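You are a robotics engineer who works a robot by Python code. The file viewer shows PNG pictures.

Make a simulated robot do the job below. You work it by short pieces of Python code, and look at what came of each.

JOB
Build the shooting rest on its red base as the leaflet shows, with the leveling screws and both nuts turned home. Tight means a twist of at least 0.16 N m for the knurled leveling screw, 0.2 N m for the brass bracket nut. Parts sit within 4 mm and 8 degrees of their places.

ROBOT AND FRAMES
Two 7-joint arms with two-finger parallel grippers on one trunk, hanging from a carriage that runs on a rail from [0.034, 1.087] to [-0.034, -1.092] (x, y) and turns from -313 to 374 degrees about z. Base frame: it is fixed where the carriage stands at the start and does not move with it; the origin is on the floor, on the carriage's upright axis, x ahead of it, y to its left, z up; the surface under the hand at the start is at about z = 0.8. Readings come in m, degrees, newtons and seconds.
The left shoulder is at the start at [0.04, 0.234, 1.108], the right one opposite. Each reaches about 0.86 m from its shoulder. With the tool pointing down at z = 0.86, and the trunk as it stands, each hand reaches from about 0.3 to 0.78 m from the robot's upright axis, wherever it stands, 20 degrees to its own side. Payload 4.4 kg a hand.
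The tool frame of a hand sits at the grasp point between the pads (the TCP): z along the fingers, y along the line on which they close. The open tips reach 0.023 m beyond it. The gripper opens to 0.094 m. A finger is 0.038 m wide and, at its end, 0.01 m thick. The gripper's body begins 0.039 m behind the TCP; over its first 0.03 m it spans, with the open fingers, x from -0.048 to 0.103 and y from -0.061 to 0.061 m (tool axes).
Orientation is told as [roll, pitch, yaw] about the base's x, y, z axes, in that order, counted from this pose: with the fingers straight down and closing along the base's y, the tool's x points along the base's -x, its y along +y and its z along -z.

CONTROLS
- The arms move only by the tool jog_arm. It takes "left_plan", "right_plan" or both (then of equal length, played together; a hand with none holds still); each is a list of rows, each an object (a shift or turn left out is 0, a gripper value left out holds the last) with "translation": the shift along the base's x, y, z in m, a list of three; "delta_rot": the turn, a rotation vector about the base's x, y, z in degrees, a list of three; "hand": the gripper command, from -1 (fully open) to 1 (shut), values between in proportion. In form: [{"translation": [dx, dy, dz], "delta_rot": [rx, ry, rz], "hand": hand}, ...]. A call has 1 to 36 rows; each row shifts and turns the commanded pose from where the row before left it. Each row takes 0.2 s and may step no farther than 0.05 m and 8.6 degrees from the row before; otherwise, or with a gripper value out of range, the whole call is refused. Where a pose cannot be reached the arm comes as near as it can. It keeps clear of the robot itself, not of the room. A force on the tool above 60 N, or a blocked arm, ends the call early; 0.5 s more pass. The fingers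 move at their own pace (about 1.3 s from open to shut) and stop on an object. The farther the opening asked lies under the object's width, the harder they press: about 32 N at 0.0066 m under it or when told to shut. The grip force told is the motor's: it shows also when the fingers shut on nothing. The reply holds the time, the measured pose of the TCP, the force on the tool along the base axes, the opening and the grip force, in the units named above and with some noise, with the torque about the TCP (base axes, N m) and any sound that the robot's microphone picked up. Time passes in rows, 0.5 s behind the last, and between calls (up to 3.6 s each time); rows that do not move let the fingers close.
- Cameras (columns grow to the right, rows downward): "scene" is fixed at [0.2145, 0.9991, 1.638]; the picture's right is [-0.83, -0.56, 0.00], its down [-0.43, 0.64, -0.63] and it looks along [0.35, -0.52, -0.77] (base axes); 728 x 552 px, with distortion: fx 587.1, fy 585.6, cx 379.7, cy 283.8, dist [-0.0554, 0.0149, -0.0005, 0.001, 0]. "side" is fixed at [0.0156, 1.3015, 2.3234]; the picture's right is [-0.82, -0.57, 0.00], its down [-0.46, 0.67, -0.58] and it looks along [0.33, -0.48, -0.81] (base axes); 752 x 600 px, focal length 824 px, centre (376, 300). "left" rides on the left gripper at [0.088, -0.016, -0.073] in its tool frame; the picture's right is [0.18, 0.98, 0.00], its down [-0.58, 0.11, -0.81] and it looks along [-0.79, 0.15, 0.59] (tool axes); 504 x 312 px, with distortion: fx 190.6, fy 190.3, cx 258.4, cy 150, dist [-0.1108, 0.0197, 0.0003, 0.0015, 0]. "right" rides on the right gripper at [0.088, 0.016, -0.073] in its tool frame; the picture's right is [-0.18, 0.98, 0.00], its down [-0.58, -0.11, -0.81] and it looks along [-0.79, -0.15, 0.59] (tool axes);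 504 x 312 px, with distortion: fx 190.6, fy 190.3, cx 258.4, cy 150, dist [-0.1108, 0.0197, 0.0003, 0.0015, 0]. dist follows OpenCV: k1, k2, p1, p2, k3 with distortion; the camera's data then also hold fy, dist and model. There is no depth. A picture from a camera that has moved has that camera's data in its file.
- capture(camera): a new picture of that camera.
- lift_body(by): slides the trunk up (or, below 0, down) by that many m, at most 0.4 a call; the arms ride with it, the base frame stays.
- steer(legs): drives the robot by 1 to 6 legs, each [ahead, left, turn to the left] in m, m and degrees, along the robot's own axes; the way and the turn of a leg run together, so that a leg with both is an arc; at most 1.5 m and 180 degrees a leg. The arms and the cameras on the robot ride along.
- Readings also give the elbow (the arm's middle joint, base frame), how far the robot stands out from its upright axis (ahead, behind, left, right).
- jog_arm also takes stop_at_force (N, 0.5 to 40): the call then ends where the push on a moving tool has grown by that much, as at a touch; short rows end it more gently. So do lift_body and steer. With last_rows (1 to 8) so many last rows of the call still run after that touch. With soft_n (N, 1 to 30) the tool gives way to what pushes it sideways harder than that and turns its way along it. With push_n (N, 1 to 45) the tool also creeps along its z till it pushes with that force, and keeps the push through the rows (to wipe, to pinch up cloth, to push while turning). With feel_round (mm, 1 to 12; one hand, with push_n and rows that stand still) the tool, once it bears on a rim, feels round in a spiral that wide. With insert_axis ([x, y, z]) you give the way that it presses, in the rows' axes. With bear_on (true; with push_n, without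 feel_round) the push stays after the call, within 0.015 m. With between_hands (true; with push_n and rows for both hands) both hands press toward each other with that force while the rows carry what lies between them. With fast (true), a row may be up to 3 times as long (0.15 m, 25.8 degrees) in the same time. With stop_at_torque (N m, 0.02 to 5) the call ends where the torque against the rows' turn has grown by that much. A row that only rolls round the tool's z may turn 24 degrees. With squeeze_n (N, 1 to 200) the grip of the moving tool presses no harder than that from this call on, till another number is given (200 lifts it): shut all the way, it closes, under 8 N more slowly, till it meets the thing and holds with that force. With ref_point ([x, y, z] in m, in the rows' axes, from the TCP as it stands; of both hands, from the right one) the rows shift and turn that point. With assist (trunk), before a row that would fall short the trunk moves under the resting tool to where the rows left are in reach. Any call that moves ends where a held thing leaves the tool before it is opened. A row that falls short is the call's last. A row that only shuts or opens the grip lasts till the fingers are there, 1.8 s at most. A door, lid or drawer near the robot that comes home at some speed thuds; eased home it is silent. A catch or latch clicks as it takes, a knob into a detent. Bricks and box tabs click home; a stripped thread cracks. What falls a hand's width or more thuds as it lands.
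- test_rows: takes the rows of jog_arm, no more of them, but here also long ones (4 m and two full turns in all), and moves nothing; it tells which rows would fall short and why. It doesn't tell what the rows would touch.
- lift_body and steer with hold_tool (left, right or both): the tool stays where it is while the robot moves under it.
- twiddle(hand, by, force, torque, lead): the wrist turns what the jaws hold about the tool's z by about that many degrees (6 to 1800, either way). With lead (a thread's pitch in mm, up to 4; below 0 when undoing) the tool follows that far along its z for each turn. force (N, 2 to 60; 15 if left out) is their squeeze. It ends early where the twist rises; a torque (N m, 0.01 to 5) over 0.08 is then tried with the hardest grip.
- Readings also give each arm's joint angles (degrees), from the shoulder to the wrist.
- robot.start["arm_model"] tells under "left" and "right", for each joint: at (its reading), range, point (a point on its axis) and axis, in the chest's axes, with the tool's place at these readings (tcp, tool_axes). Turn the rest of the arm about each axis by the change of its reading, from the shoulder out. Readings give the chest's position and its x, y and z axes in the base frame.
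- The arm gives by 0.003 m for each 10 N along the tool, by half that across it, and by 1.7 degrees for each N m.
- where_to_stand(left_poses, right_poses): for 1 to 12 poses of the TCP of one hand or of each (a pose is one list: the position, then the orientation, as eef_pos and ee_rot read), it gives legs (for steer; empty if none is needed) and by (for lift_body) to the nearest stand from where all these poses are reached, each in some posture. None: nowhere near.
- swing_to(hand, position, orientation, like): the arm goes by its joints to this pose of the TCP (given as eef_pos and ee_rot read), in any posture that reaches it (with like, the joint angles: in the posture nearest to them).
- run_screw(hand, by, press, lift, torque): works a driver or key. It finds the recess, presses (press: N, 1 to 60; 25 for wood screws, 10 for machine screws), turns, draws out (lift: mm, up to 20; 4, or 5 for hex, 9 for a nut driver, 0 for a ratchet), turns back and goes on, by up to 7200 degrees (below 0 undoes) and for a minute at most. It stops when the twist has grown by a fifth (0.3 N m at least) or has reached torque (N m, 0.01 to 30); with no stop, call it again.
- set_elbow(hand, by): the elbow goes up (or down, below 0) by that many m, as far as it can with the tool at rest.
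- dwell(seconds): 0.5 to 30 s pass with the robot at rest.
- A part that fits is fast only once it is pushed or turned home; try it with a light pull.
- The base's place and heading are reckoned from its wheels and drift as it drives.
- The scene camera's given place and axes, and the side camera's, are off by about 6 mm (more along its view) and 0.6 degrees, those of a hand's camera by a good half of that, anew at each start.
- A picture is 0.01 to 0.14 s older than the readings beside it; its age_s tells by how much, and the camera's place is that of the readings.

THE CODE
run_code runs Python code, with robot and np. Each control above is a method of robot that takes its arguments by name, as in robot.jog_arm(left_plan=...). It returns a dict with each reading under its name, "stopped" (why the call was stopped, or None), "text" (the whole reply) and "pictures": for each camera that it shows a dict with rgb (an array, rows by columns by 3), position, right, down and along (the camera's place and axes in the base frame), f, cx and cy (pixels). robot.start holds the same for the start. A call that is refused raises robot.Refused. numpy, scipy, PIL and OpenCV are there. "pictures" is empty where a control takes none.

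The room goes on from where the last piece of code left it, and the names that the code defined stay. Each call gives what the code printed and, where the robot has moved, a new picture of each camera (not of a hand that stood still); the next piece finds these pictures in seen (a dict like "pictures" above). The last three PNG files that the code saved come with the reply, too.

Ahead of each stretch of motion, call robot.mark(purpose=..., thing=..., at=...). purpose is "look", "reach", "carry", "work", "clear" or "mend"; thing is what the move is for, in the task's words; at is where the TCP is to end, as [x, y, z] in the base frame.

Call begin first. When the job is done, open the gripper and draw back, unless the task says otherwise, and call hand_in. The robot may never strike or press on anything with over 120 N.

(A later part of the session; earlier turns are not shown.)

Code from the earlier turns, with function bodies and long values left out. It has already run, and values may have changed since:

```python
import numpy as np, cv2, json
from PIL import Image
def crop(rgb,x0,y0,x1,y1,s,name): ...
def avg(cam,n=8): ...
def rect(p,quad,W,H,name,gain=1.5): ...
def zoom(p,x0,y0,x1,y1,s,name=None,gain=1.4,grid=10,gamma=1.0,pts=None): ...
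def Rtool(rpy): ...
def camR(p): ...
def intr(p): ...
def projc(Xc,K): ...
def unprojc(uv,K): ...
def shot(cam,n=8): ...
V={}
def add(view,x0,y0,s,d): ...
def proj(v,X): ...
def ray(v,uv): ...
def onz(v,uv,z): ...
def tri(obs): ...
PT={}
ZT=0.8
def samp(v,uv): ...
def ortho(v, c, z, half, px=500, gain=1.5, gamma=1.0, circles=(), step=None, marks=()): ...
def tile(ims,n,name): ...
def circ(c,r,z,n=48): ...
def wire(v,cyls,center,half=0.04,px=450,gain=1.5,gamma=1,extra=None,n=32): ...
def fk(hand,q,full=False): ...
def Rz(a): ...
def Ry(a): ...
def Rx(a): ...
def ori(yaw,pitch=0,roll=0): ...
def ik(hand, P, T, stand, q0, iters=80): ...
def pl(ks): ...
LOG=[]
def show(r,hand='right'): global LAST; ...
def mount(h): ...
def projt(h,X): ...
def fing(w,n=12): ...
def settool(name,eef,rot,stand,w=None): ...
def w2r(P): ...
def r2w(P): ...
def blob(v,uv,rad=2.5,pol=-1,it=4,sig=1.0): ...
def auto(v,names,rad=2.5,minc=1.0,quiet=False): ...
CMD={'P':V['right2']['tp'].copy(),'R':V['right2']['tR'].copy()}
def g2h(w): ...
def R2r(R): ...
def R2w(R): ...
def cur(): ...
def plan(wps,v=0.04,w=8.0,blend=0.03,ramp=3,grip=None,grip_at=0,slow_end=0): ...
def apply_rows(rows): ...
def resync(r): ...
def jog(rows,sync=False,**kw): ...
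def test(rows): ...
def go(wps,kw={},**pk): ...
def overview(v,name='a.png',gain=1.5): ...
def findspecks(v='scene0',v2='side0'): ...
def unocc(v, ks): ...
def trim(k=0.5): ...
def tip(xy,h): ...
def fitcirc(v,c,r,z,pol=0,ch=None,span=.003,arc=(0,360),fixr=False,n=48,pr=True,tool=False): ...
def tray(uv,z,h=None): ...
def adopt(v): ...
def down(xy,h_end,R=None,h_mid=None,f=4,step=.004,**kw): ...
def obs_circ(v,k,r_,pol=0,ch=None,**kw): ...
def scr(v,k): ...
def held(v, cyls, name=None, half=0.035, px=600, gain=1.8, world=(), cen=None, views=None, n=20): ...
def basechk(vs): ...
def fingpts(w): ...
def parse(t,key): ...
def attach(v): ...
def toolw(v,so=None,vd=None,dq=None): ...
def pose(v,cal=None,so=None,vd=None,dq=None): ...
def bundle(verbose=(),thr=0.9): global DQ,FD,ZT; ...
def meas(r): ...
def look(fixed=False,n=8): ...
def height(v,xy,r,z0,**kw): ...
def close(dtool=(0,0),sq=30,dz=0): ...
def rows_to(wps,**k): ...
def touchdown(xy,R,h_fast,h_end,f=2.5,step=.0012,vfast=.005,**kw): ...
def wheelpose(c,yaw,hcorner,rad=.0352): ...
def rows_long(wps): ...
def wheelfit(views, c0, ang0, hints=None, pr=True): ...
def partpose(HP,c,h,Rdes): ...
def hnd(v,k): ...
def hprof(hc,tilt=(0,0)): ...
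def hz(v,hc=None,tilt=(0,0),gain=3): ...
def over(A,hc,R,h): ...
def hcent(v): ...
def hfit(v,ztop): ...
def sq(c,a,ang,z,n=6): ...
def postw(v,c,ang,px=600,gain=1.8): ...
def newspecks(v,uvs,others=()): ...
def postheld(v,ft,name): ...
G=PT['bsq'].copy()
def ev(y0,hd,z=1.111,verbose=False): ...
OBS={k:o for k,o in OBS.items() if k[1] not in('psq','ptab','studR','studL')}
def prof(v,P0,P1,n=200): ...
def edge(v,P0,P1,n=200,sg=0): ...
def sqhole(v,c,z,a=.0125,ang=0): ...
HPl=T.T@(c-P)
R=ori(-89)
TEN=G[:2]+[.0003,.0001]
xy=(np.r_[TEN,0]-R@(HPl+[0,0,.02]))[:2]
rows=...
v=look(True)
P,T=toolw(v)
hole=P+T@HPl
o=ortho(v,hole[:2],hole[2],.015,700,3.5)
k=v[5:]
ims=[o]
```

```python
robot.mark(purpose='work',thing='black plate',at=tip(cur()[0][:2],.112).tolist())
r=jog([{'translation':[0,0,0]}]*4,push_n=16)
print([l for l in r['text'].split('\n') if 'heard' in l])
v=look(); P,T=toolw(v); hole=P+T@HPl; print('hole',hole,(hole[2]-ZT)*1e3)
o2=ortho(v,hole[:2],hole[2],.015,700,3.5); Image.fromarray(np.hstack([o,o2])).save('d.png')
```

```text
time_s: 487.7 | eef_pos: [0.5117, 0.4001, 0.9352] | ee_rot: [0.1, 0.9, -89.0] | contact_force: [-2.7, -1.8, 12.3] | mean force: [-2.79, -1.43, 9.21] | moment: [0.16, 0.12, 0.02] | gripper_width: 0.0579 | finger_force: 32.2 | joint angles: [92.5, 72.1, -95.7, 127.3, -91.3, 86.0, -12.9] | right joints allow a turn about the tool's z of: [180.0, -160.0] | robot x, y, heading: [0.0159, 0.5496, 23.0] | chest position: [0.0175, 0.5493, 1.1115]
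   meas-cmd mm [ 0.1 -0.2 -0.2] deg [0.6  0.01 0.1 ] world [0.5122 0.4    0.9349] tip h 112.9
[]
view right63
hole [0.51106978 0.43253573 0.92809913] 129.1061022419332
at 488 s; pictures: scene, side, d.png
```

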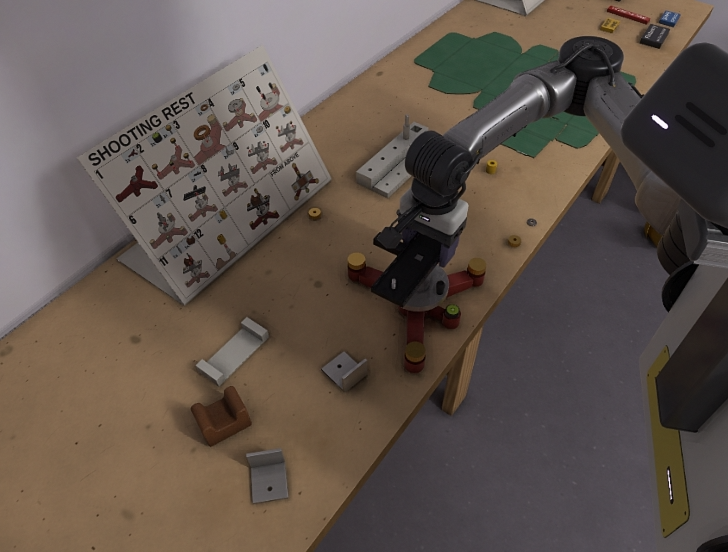

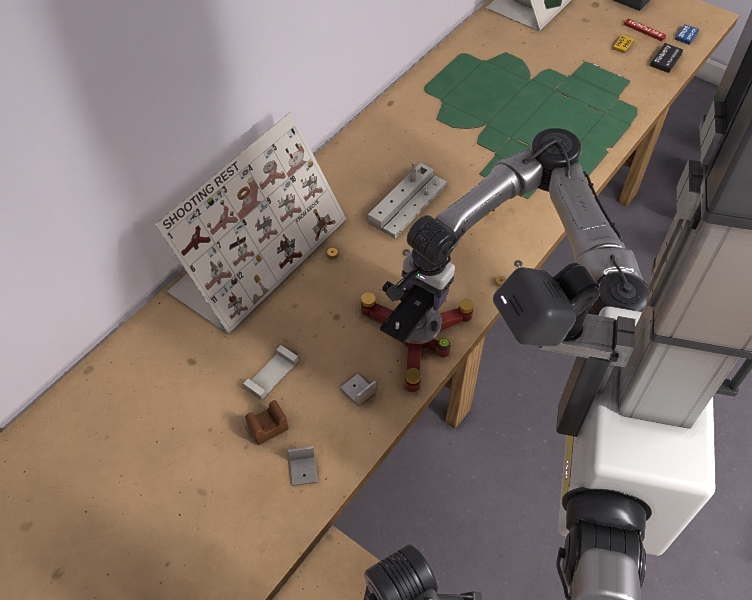

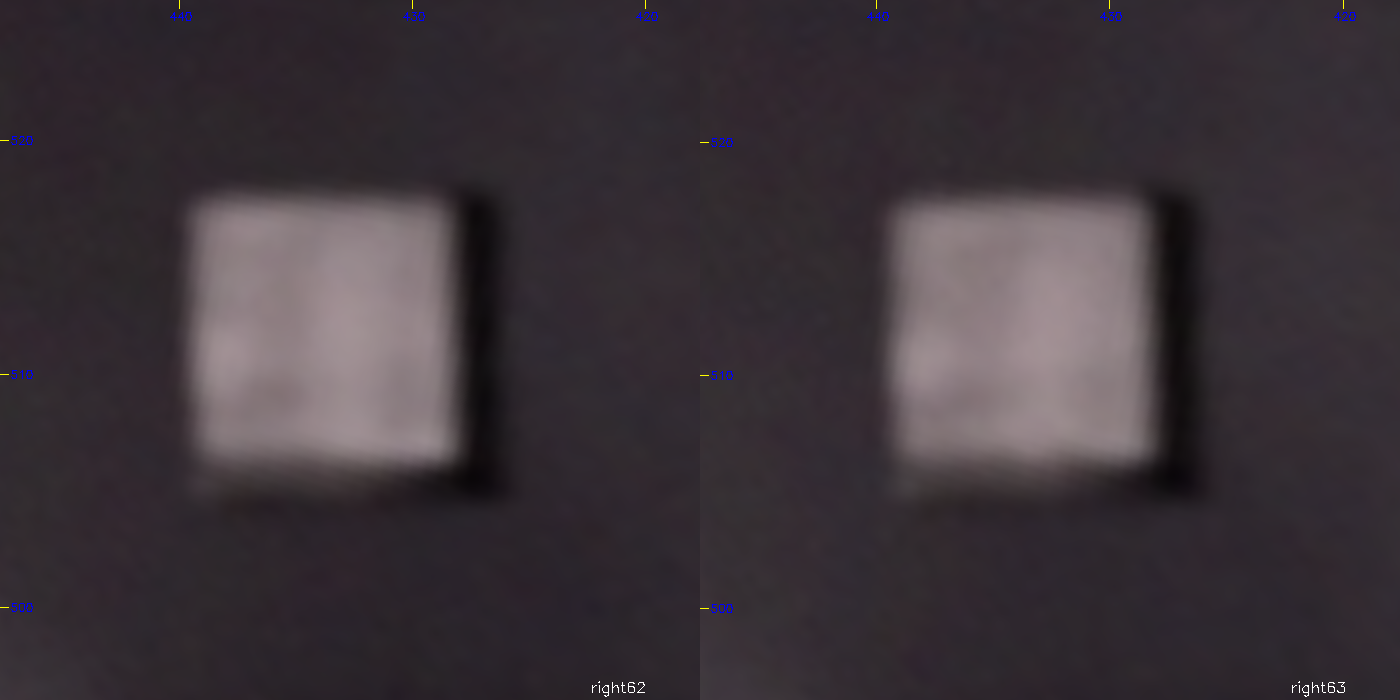

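```python
ims=[]
for vv in ('right58','scene57','side57'):
    ims.append(ortho(vv,(.535,.615),ZT+.004,.05,600,1.5))
for vv in ('scene57','side57'):
    ims.append(ortho(vv,(.515,.825),ZT+.004,.05,600,1.5))
ims.append(ortho('scene57',(.62,.79),ZT+.0,.07,600,1.5))
tile(ims,3,'a.png')
```

```text
at 488 s; pictures: a.png
```

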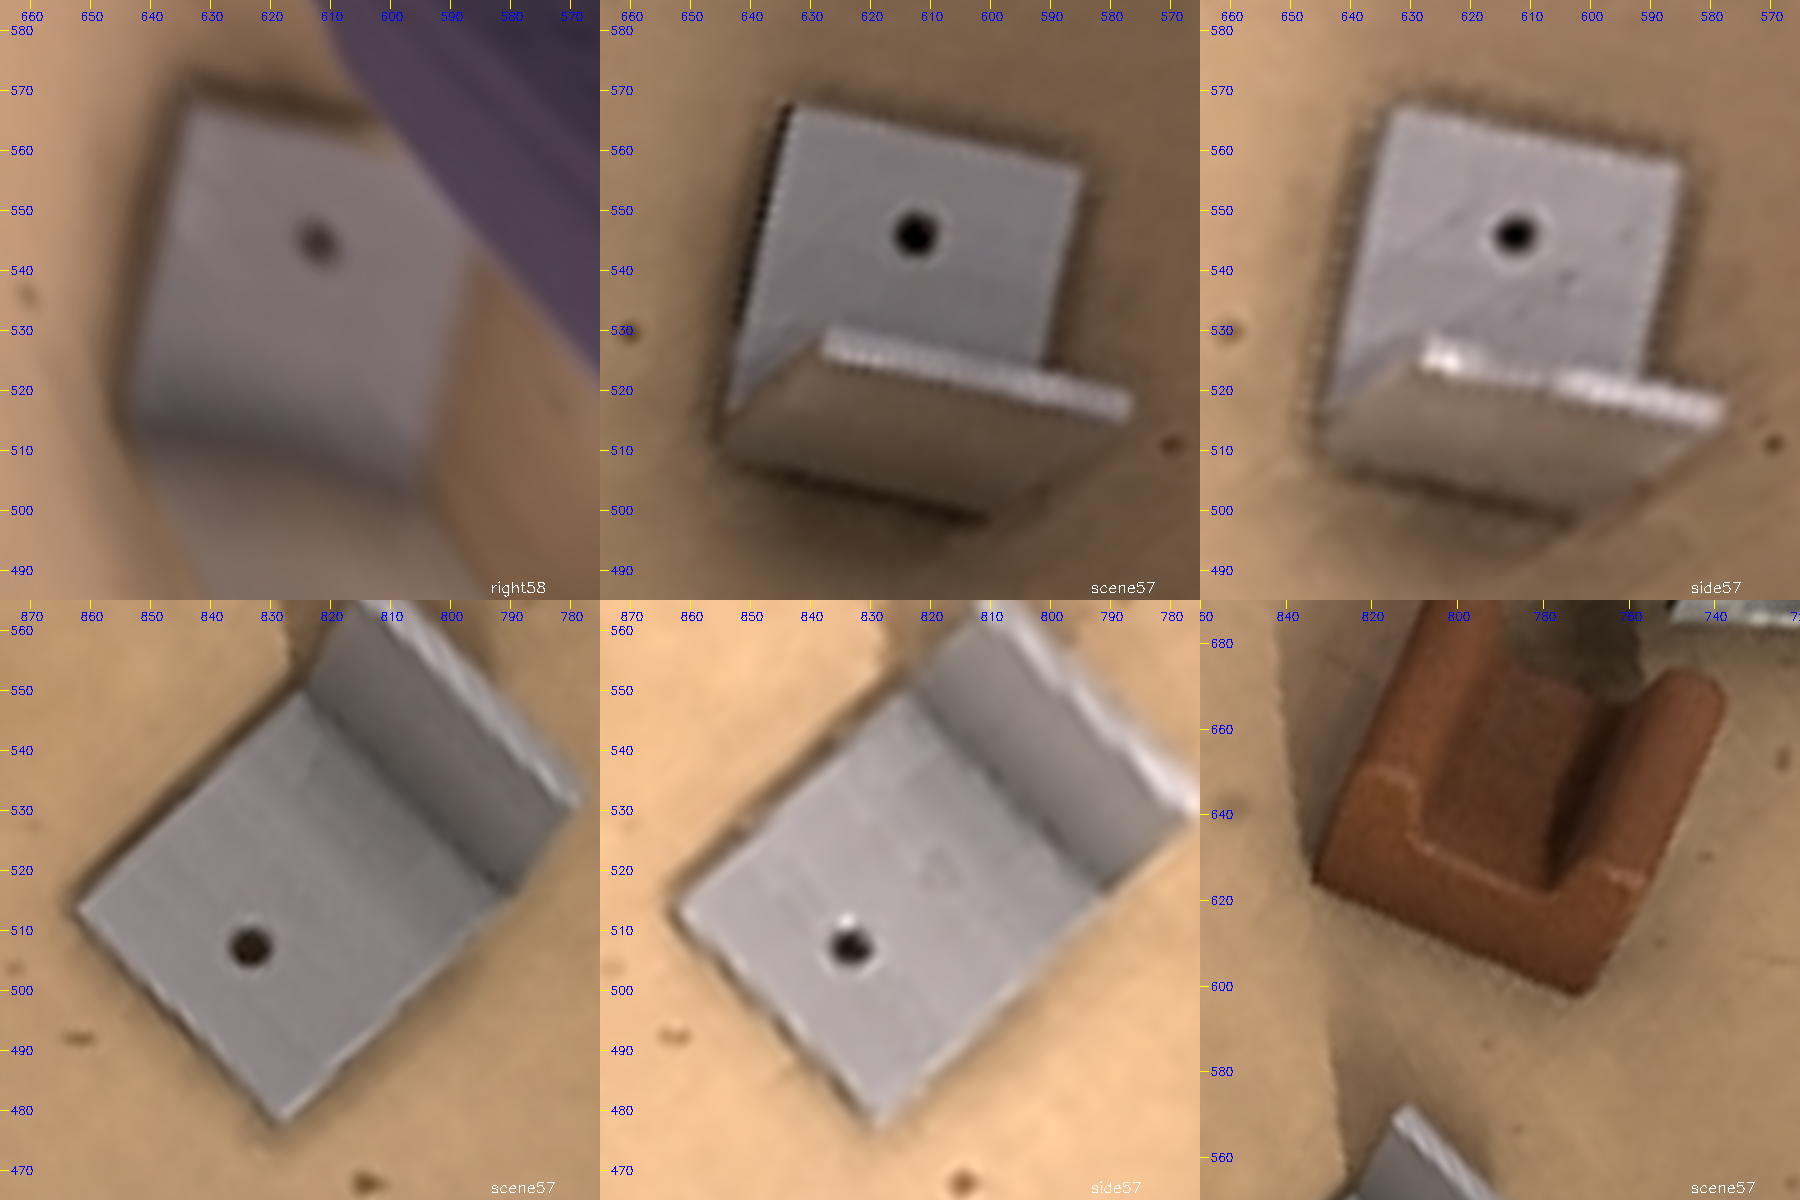

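```python
P,T=cur()
robot.mark(purpose='clear',thing='black plate',at=tip(P[:2],.165).tolist())
Pc=CMD['P'].copy()
rows=[{'translation':[0,0,.004]},{'hand':g2h(.074)}]
r=robot.jog_arm(right_plan=rows+plan([(tip(P[:2],.150),ori(-89))],v=.015,ramp=2)); show(r); resync(r)
v=look(True); overview(v,'ov.png',2.5)
```

```text
time_s: 489.7 | eef_pos: [0.5122, 0.3999, 0.9689] | ee_rot: [0.1, -1.1, -88.8] | contact_force: [0.3, -0.9, 0.5] | moment: [0.0, 0.03, 0.0] | gripper_width: 0.0742 | finger_force: 0.1 | joint angles: [95.8, 71.3, -92.9, 127.1, -87.3, 91.8, -12.4] | right joints allow a turn about the tool's z of: [180.0, -160.0] | robot x, y, heading: [0.0159, 0.5496, 23.0] | chest position: [0.0172, 0.5496, 1.1114]
view right64
at 490 s; pictures: scene, right, side, ov.png
```

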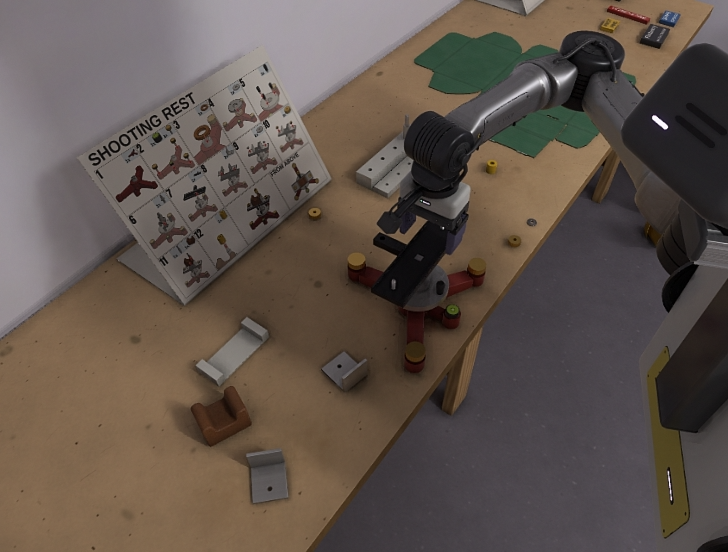

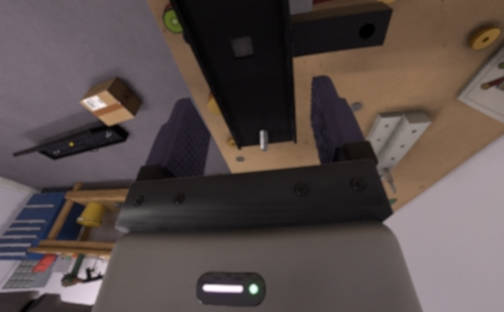

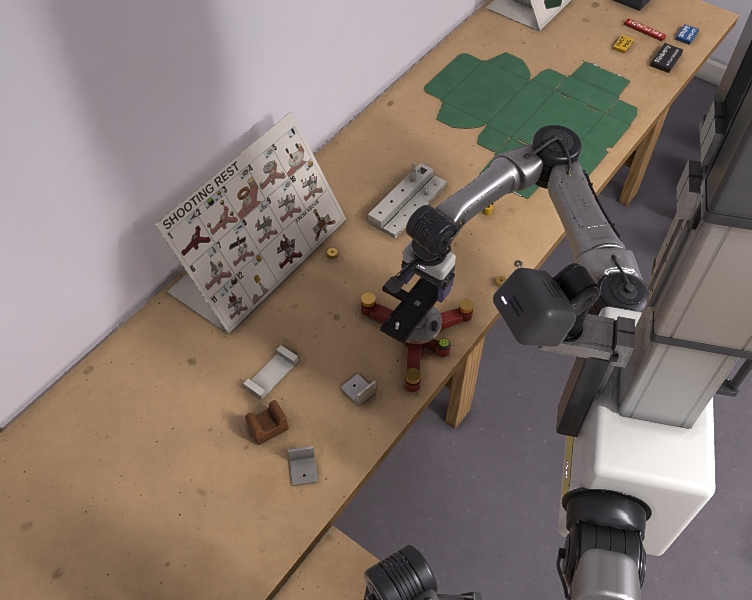

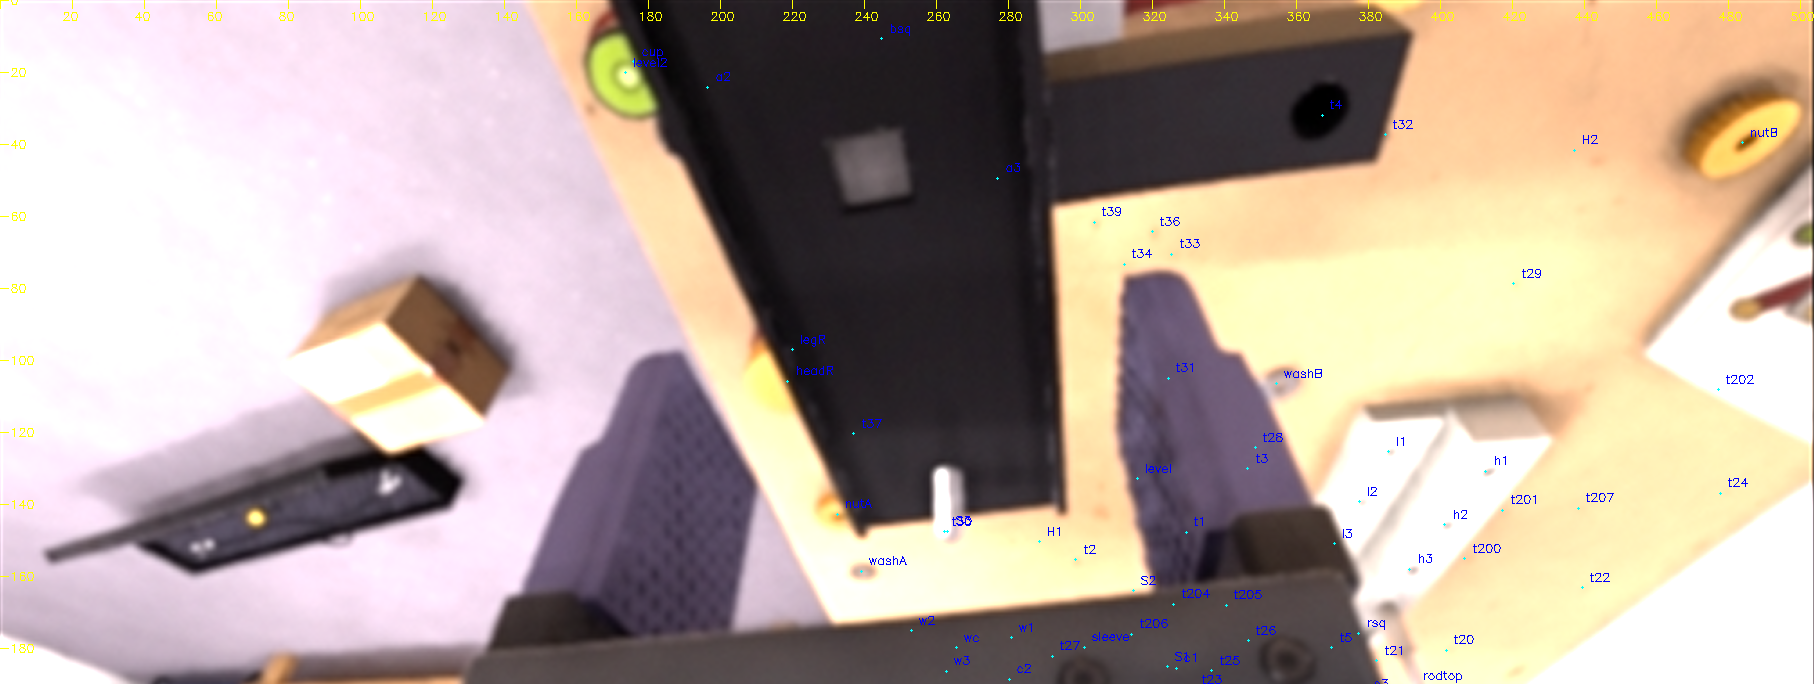

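```python
auto(v,['h1','h2','h3','l1','l2','t2','t29','t33','t36','t39','washA'],2.5,1.0); bundle(())
ZPL=ZT+.129
ims=[ortho(v,(.54,.40),ZPL,.07,900,3.5,.8),ortho('scene64',(.52,.47),ZPL,.07,900,3,.8)]
tile(ims,2,'a.png')
for y in (.345,.37,.40): print(y,edge(v,(.535,y,ZPL+.004),(.548,y,ZPL+.004),sg=1)[0],edge(v,(.489,y,ZPL+.004),(.476,y,ZPL+.004),sg=1)[0])
print(fitcirc(v,(.582,.434),.0042,ZPL,span=.002))
```

```text
right64 h1(15.5,1.0) h2(12.6,0.8) h3(11.8,1.0) l1(13.2,0.9) l2(9.9,0.9) t2(2.3,0.8) t29(1.8,0.7) t33(1.3,0.9) t36(3.0,0.8) t39(3.0,0.9) washA(11.3,1.4)
  res right64 washA [1.95 0.08]
ZT 0.7990 cost 404.7 camR [3.1 2.7 2. ] [-0.06  0.21  0.18] DQ [-0.03 -0.02 -0.03 -0.04  0.04 -0.05  0.01]
stand [ 0.2 -0.6] 0.06 last view d right64 [-0.4  0.  -0.5] [ 0.08  0.03 -0.09]
0.345 0.5417918850662796 0.4813699849651965
0.37 0.5412988165859922 0.4834713111512745
0.4 0.5408438036199955 0.4827326235120214
right64 circle [0.5836 0.433 ] r 4.44 mad 0.08
(array([0.58362455, 0.43299571]), np.float64(0.004442529579698165))
at 490 s; pictures: a.png
```

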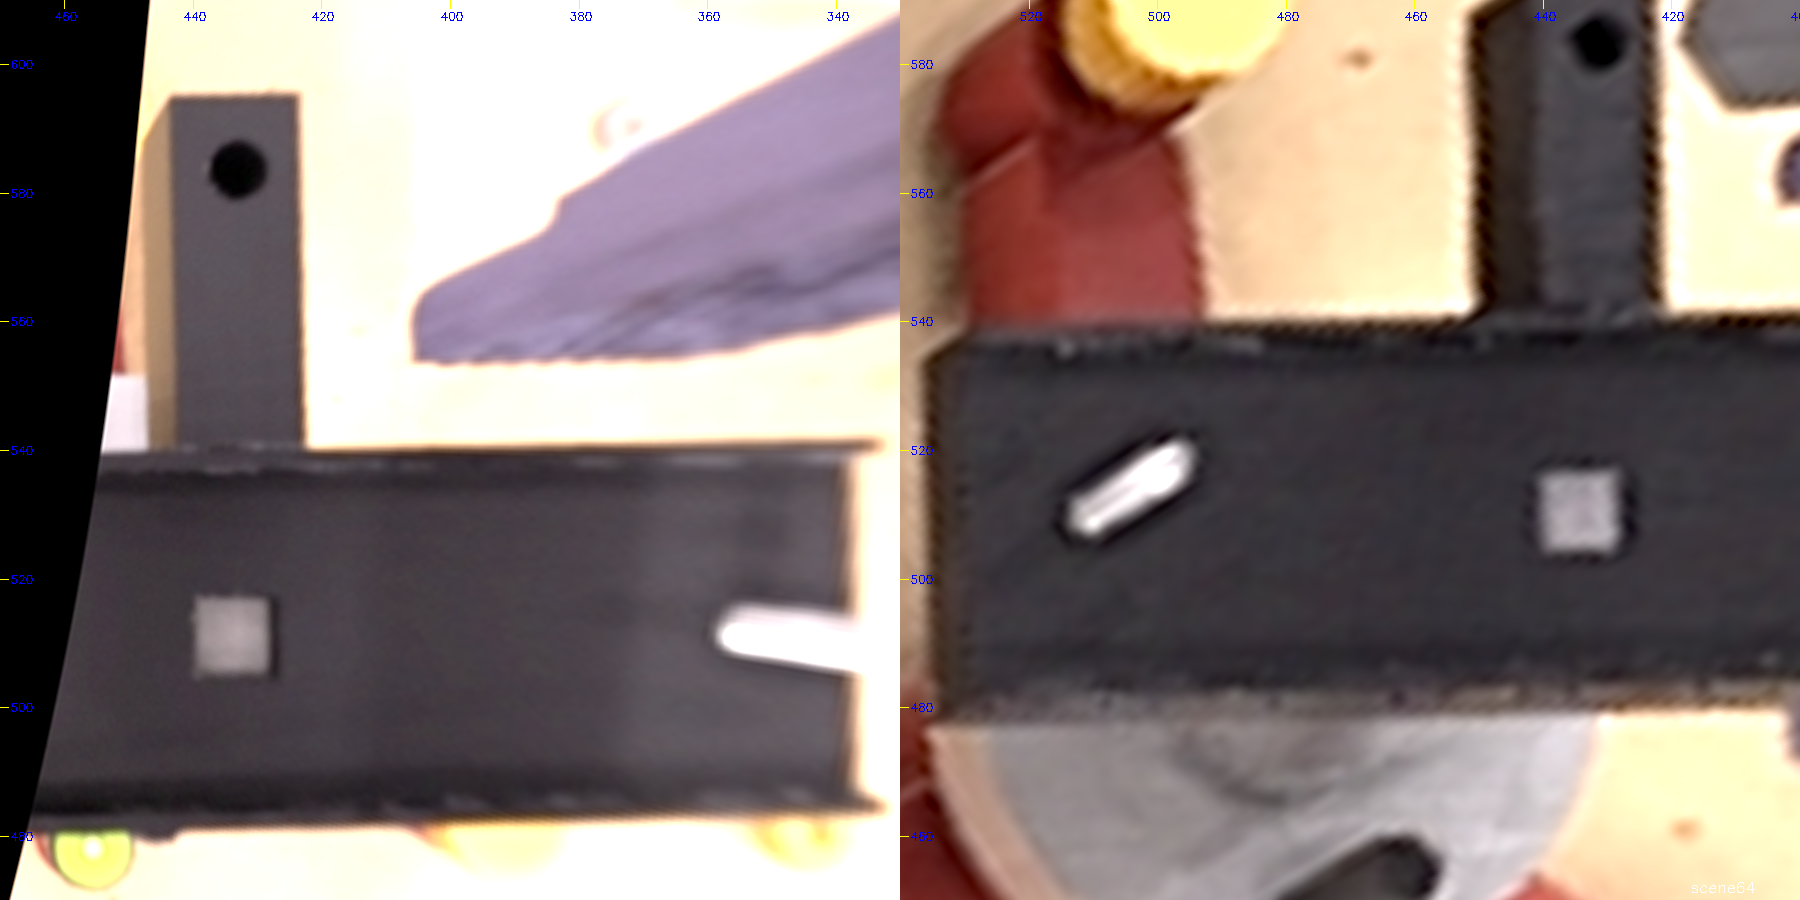

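```python
OBS.pop(('right64','washA'),None); OBS.pop(('right57','washA'),None)
adopt(v); P,T=cur()
az=167.4; U=np.array([np.cos(np.radians(az)),np.sin(np.radians(az))]); hb=np.array([.5457,.6124]); xy=hb+.038*U; R=ori(az-270)
robot.mark(purpose='reach',thing='L bracket',at=tip(xy,.016).tolist())
rows=plan([(tip(P[:2]+[0,.02],.18),ori(-90)),(tip((.509,.60),.18),R),(tip(xy,.11),R),(tip(xy,.055),R)],v=.04,blend=[.02,.04,.02],grip=.026,grip_at=.15); print(len(rows)); r=jog(rows)
v=look(True); overview(v,'ov.png',1.5)
```

```text
11
time_s: 492.4 | eef_pos: [0.5087, 0.6232, 0.878] | ee_rot: [0.1, 0.0, -103.0] | contact_force: [-0.3, -0.5, -1.2] | moment: [-0.01, 0.01, 0.02] | gripper_width: 0.0256 | finger_force: 0.1 | joint angles: [87.9, 35.3, -98.8, 109.2, -95.2, 81.1, 20.4] | right joints allow a turn about the tool's z of: [150.0, -190.0] | robot x, y, heading: [0.0159, 0.5496, 23.0] | chest position: [0.0182, 0.5502, 1.1099]
   meas-cmd mm [0.1 2.5 0.6] deg [-0.02 -0.03 -0.38] world [0.5087 0.6232 0.8776] tip h 55.6
view right65
at 492 s; pictures: scene, right, side, ov.png
```

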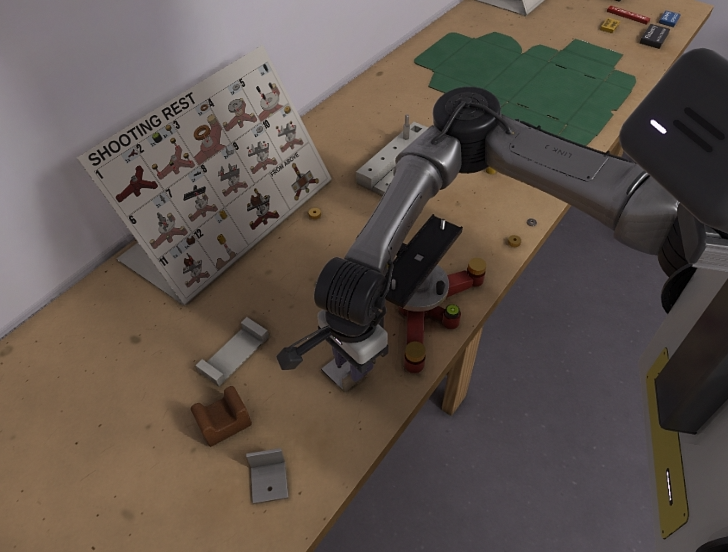

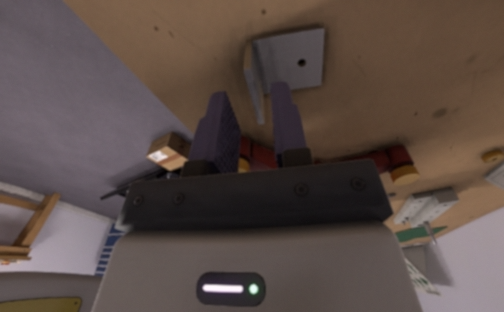

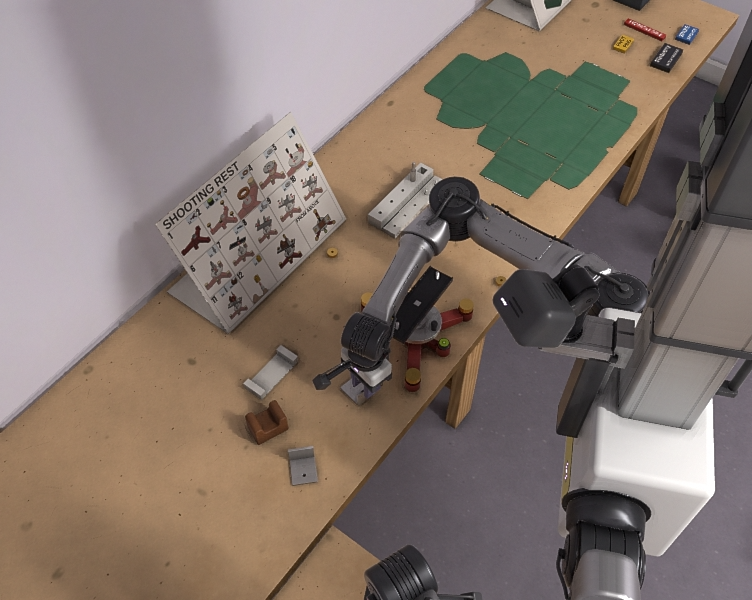

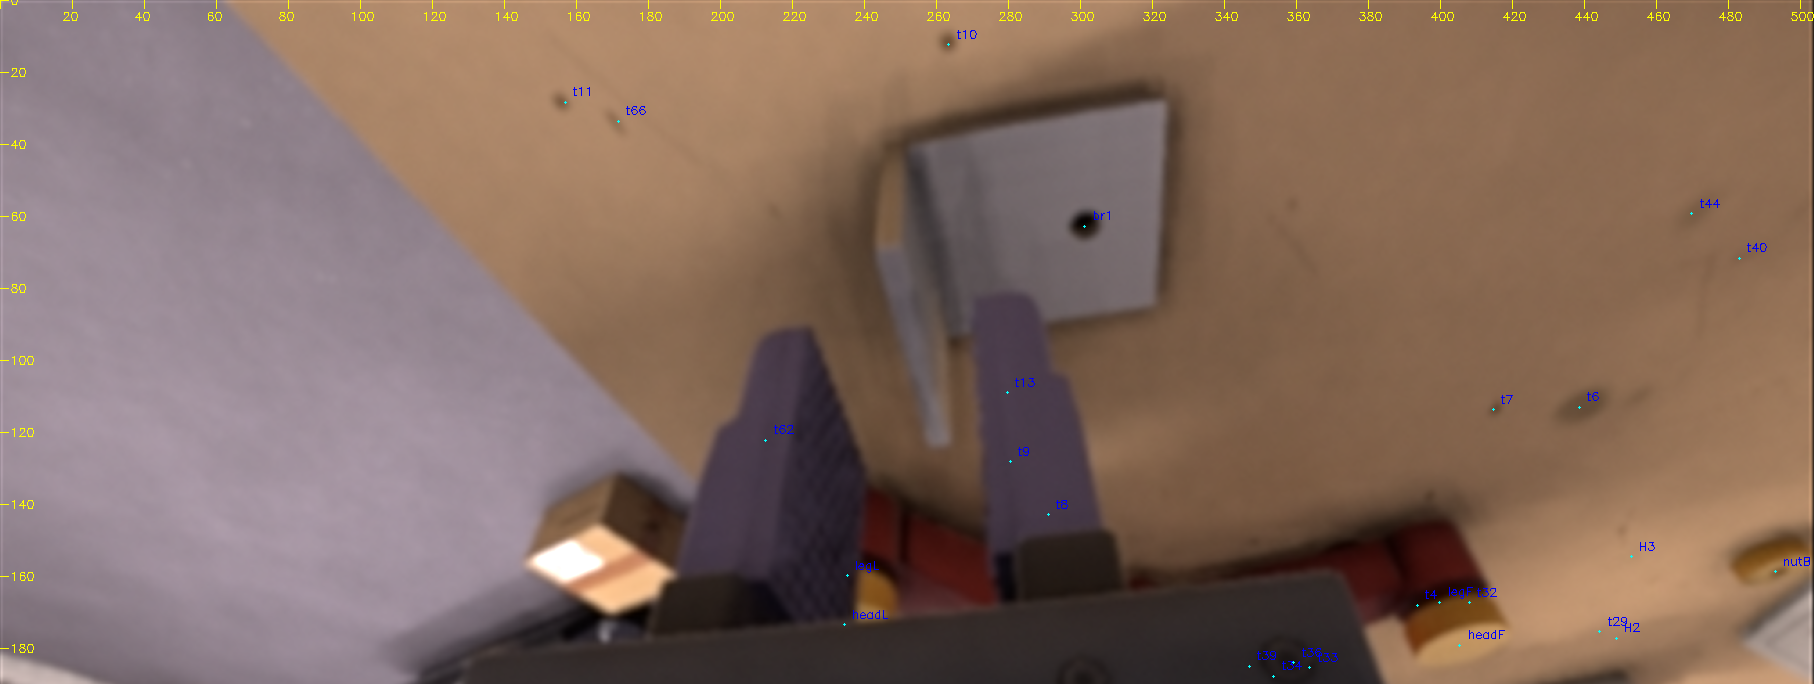

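```python
auto(v,['t10','t11','t66','t7','t6','t44'],2.5,.8)
for vv in (v,'scene57','side57'): obs_circ(vv,'br1',.0035,span=.002)
bundle(('br1',))
def brmodel(hb,az,z0=None,H=.042,t=.005,a=.0355,e=.017,w=.0248):
    z0=ZT if z0 is None else z0
    U=np.array([np.cos(np.radians(az)),np.sin(np.radians(az)),0]); W=np.array([-U[1],U[0],0]); O=np.r_[hb[:2],z0]; X=[]
    for s in (-1,1):
        pr=[(-e,0),(-e,t),(a,t),(a,H),(a+t,H),(a+t,0),(-e,0)]
        for p,q in zip(pr,pr[1:]):
            for f in np.linspace(0,1,5)[:-1]: X.append(O+U*(p[0]+f*(q[0]-p[0]))+[0,0,p[1]+f*(q[1]-p[1])]+W*w*s)
    for p in [(-e,t),(a,H),(a+t,H)]:
        for s in np.linspace(-1,1,7): X.append(O+U*p[0]+[0,0,p[1]]+W*w*s)
    return np.array(X)
X=brmodel(PT['br1'],167.4)
tile([wire(vv,[(PT['br1'][:2],.0035,None,ZT+.005)],np.r_[PT['br1'][:2]+.012*U,ZT+.018],.045,880,1.8,1,X,12) for vv in (v,'scene57')],2,'a.png')
```

```text
right65 t10(10.8,0.8) t11(8.7,1.2) t66(4.6,1.0) t7(5.3,0.8) t6(1.8,1.9) t44(2.2,1.0)
right65 circle [0.5458 0.6127] r 3.09 mad 0.07
scene57 circle [0.5458 0.6126] r 3.36 mad 0.08
side57 circle [0.5456 0.6128] r 2.87 mad 0.20
  res right65 t6 [-0.71 -1.24]
ZT 0.7990 cost 403.7 camR [3.1 2.7 2. ] [-0.06  0.21  0.19] DQ [-0.03 -0.02 -0.03 -0.04  0.04 -0.05  0.01]
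stand [ 0.2 -0.6] 0.05 last view d right65 [-0.1 -0.4 -0.7] [-0.02  0.01 -0.05]
br1 [0.5456 0.6127 0.8036] h=4.6
at 492 s; pictures: a.png
```

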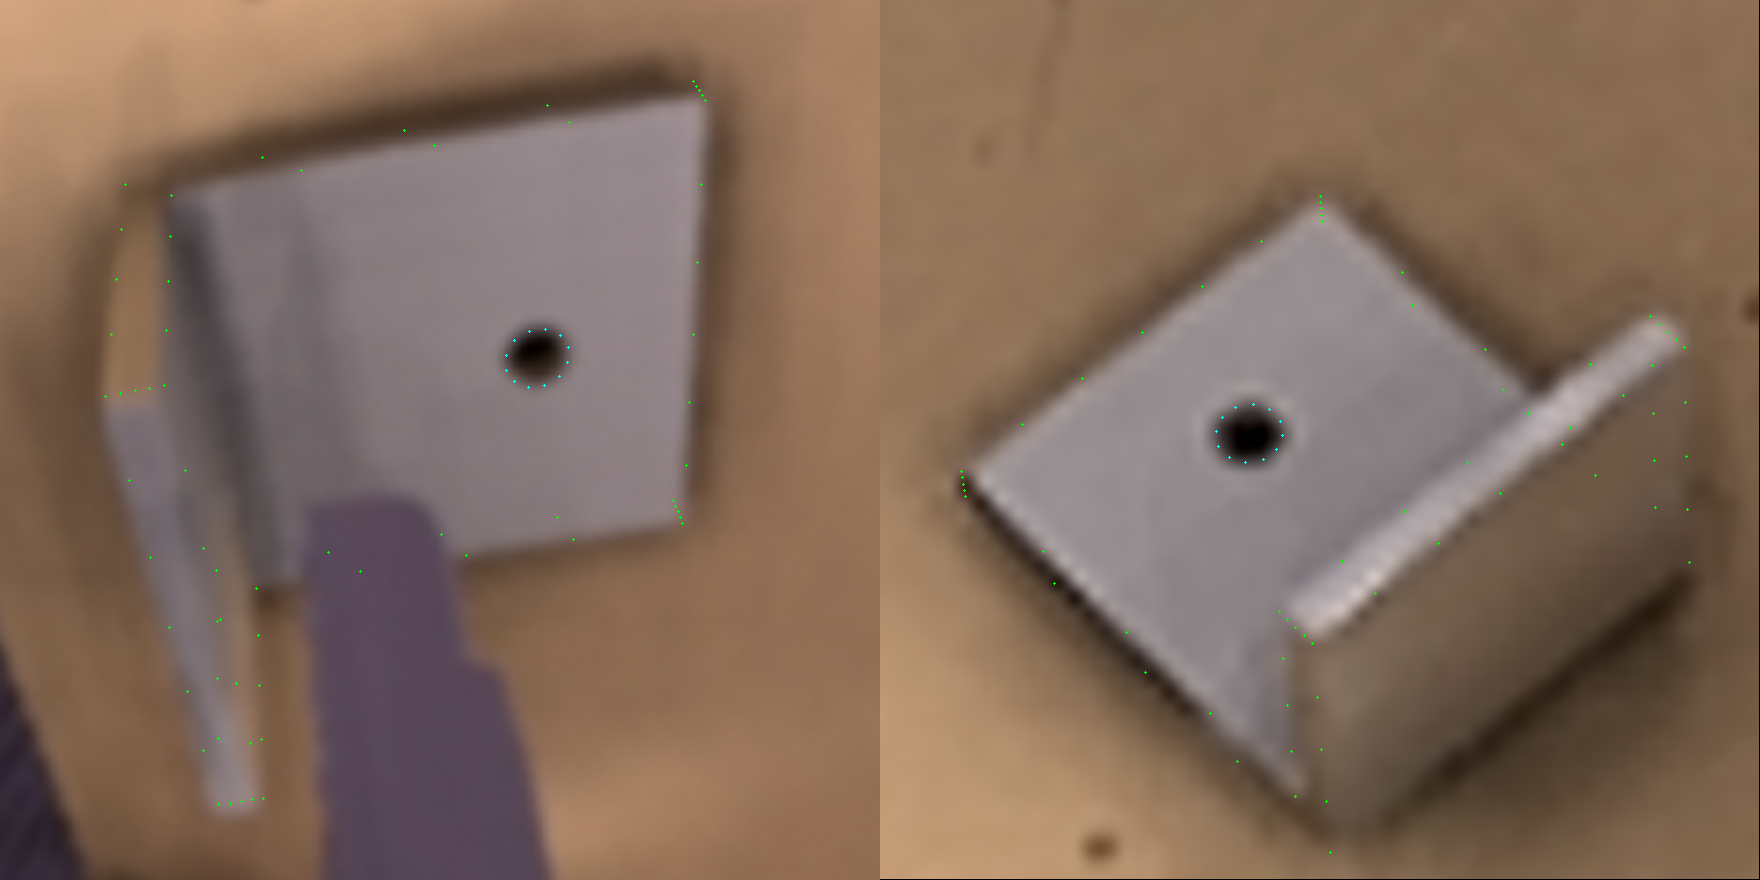

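```python
adopt(v); hb=PT['br1'][:2]; R=ori(az-270); xy=hb+.0383*U+.0005*R[:2,1]
r=go([(tip(xy,.040),R),(tip(xy,.014),R)],v=.01,blend=.005,ramp=2)
r=close(sq=200); v=look(True)
auto(v,['t10','t11','t66','t7'],2.5,.8); bundle(())
c,rr=fitcirc(v,hb,.0033,ZT+.0046,span=.002); P,T=toolw(v); HB=T.T@(np.r_[c,ZT+.0046]-P); print('hole in tool',HB, np.degrees(np.arctan2(T[1,1],T[0,1])))
X=brmodel(c,np.degrees(np.arctan2(-T[1,1],-T[0,1])),H=.0435,t=.0046,a=.036)
tile([wire(vv,[(c,.0033,None,ZT+.0046)],np.r_[c+.012*U,ZT+.012],.045,880,2.2,1,X,12) for vv in (v,'scene'+v[5:])],2,'a.png')
```

```text
time_s: 494.0 | eef_pos: [0.5106, 0.6204, 0.8368] | ee_rot: [0.2, 0.1, -102.4] | contact_force: [0.0, 0.2, -0.7] | moment: [-0.01, 0.05, 0.05] | gripper_width: 0.0256 | finger_force: 0.1 | joint angles: [84.1, 35.0, -100.6, 107.6, -99.2, 78.2, 19.5] | right joints allow a turn about the tool's z of: [150.0, -190.0] | robot x, y, heading: [0.0159, 0.5496, 23.0] | chest position: [0.0182, 0.5502, 1.11]
   meas-cmd mm [ 1.8 -0.6  0.4] deg [ 0.05 -0.15  0.21] world [0.5106 0.6203 0.8364] tip h 14.4
time_s: 494.9 | eef_pos: [0.5106, 0.6205, 0.8367] | ee_rot: [0.2, 0.2, -102.4] | contact_force: [0.8, 0.8, -0.3] | mean force: [-0.19, 0.1, -0.1] | moment: [0.0, 0.03, -0.01] | gripper_width: 0.0044 | finger_force: 32.6 | joint angles: [84.1, 35.0, -100.6, 107.6, -99.2, 78.2, 19.4] | right joints allow a turn about the tool's z of: [150.0, -190.0] | robot x, y, heading: [0.0159, 0.5497, 23.0] | chest position: [0.0182, 0.5502, 1.11]
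   meas-cmd mm [ 1.8 -0.5  0.3] deg [ 0.15 -0.17  0.21] world [0.5106 0.6204 0.8363] tip h 14.3
view right66
right66 t10(10.9,1.8) t11(9.0,1.1) t66(4.6,1.1) t7(5.5,1.9)
  res right65 t6 [-0.71 -1.25]
ZT 0.7990 cost 408.8 camR [3.1 2.7 2. ] [-0.06  0.21  0.19] DQ [-0.04 -0.01 -0.03 -0.04  0.04 -0.05  0.02]
stand [ 0.1 -0.5] 0.05 last view d right66 [-0.8  0.2 -0.6] [ 0.01  0.04 -0.1 ]
right66 circle [0.5471 0.612 ] r 3.24 mad 0.11
hole in tool [0.0009233  0.03844547 0.03255755] -12.520690436130588
at 495 s; pictures: scene, right, side, a.png
```

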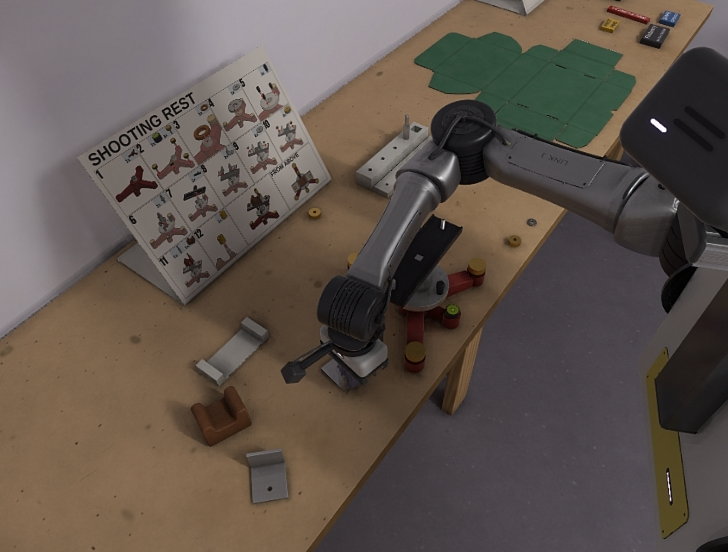

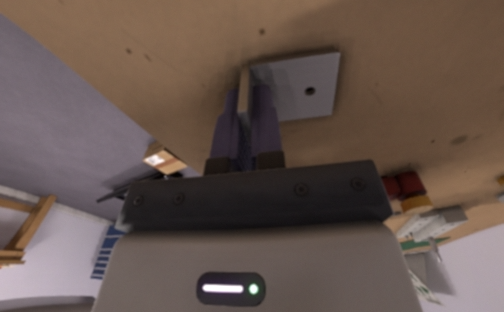

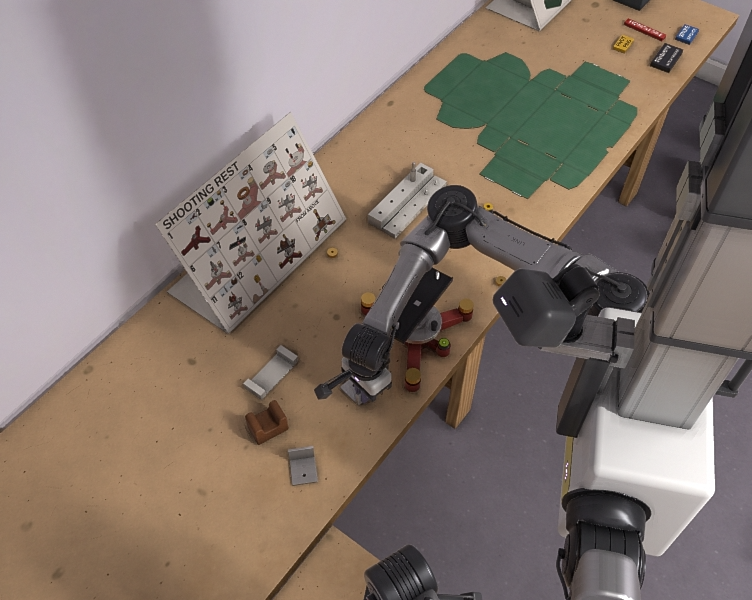

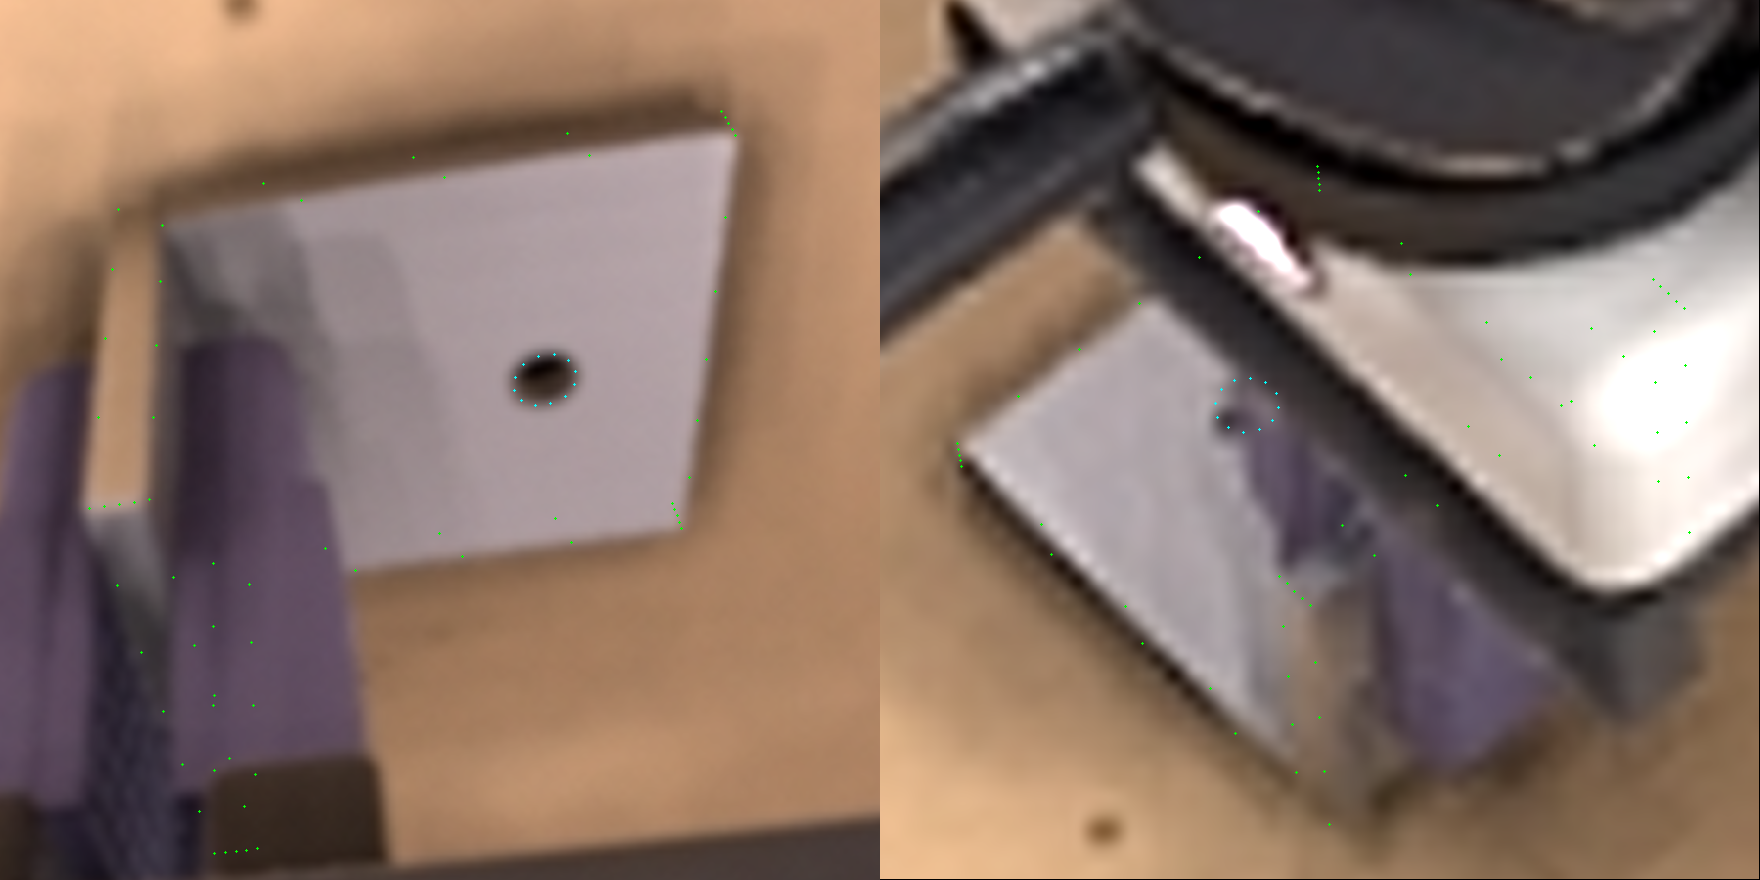

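```python
PC=np.array([.5108,.4333]); hd=1.0; AX=Rz(hd)[:2,1]
SR=PC-.078*AX; SL=PC+.078*AX; print(SR,SL)
adopt(v); P,T=cur(); R=ori(-179); xy=(np.r_[SR,0]-R@HB)[:2]
robot.mark(purpose='carry',thing='L bracket',at=tip(xy,.174).tolist())
rows=plan([(tip(P[:2],.06),T),(tip(P[:2],.195),ori(-135)),(tip(xy,.195),R),(tip(xy,.174),R)],v=.04,blend=[.02,.045,.015],ramp=3,slow_end=1); print(len(rows)); r=jog(rows)
v=look(True); overview(v,'ov.png',2.2)
```

```text
[0.51216129 0.35531188] [0.50943871 0.51128812]
15
time_s: 498.3 | eef_pos: [0.5094, 0.4005, 1.0022] | ee_rot: [-1.1, 0.0, -179.0] | contact_force: [-3.7, 15.1, 13.5] | moment: [0.39, 0.23, -0.14] | gripper_width: 0.0041 | finger_force: 32.1 | joint angles: [99.2, 72.5, -91.2, 127.1, -82.9, 93.4, 76.9] | right joints allow a turn about the tool's z of: [90.0, -240.0] | robot x, y, heading: [0.0159, 0.5499, 23.0] | chest position: [0.0168, 0.553, 1.1142]
   meas-cmd mm [-1.   6.8  5.9] deg [1.13 0.1  0.01] world [0.5096 0.4005 1.0019] tip h 179.9
view right67
at 498 s; pictures: scene, right, side, ov.png
```

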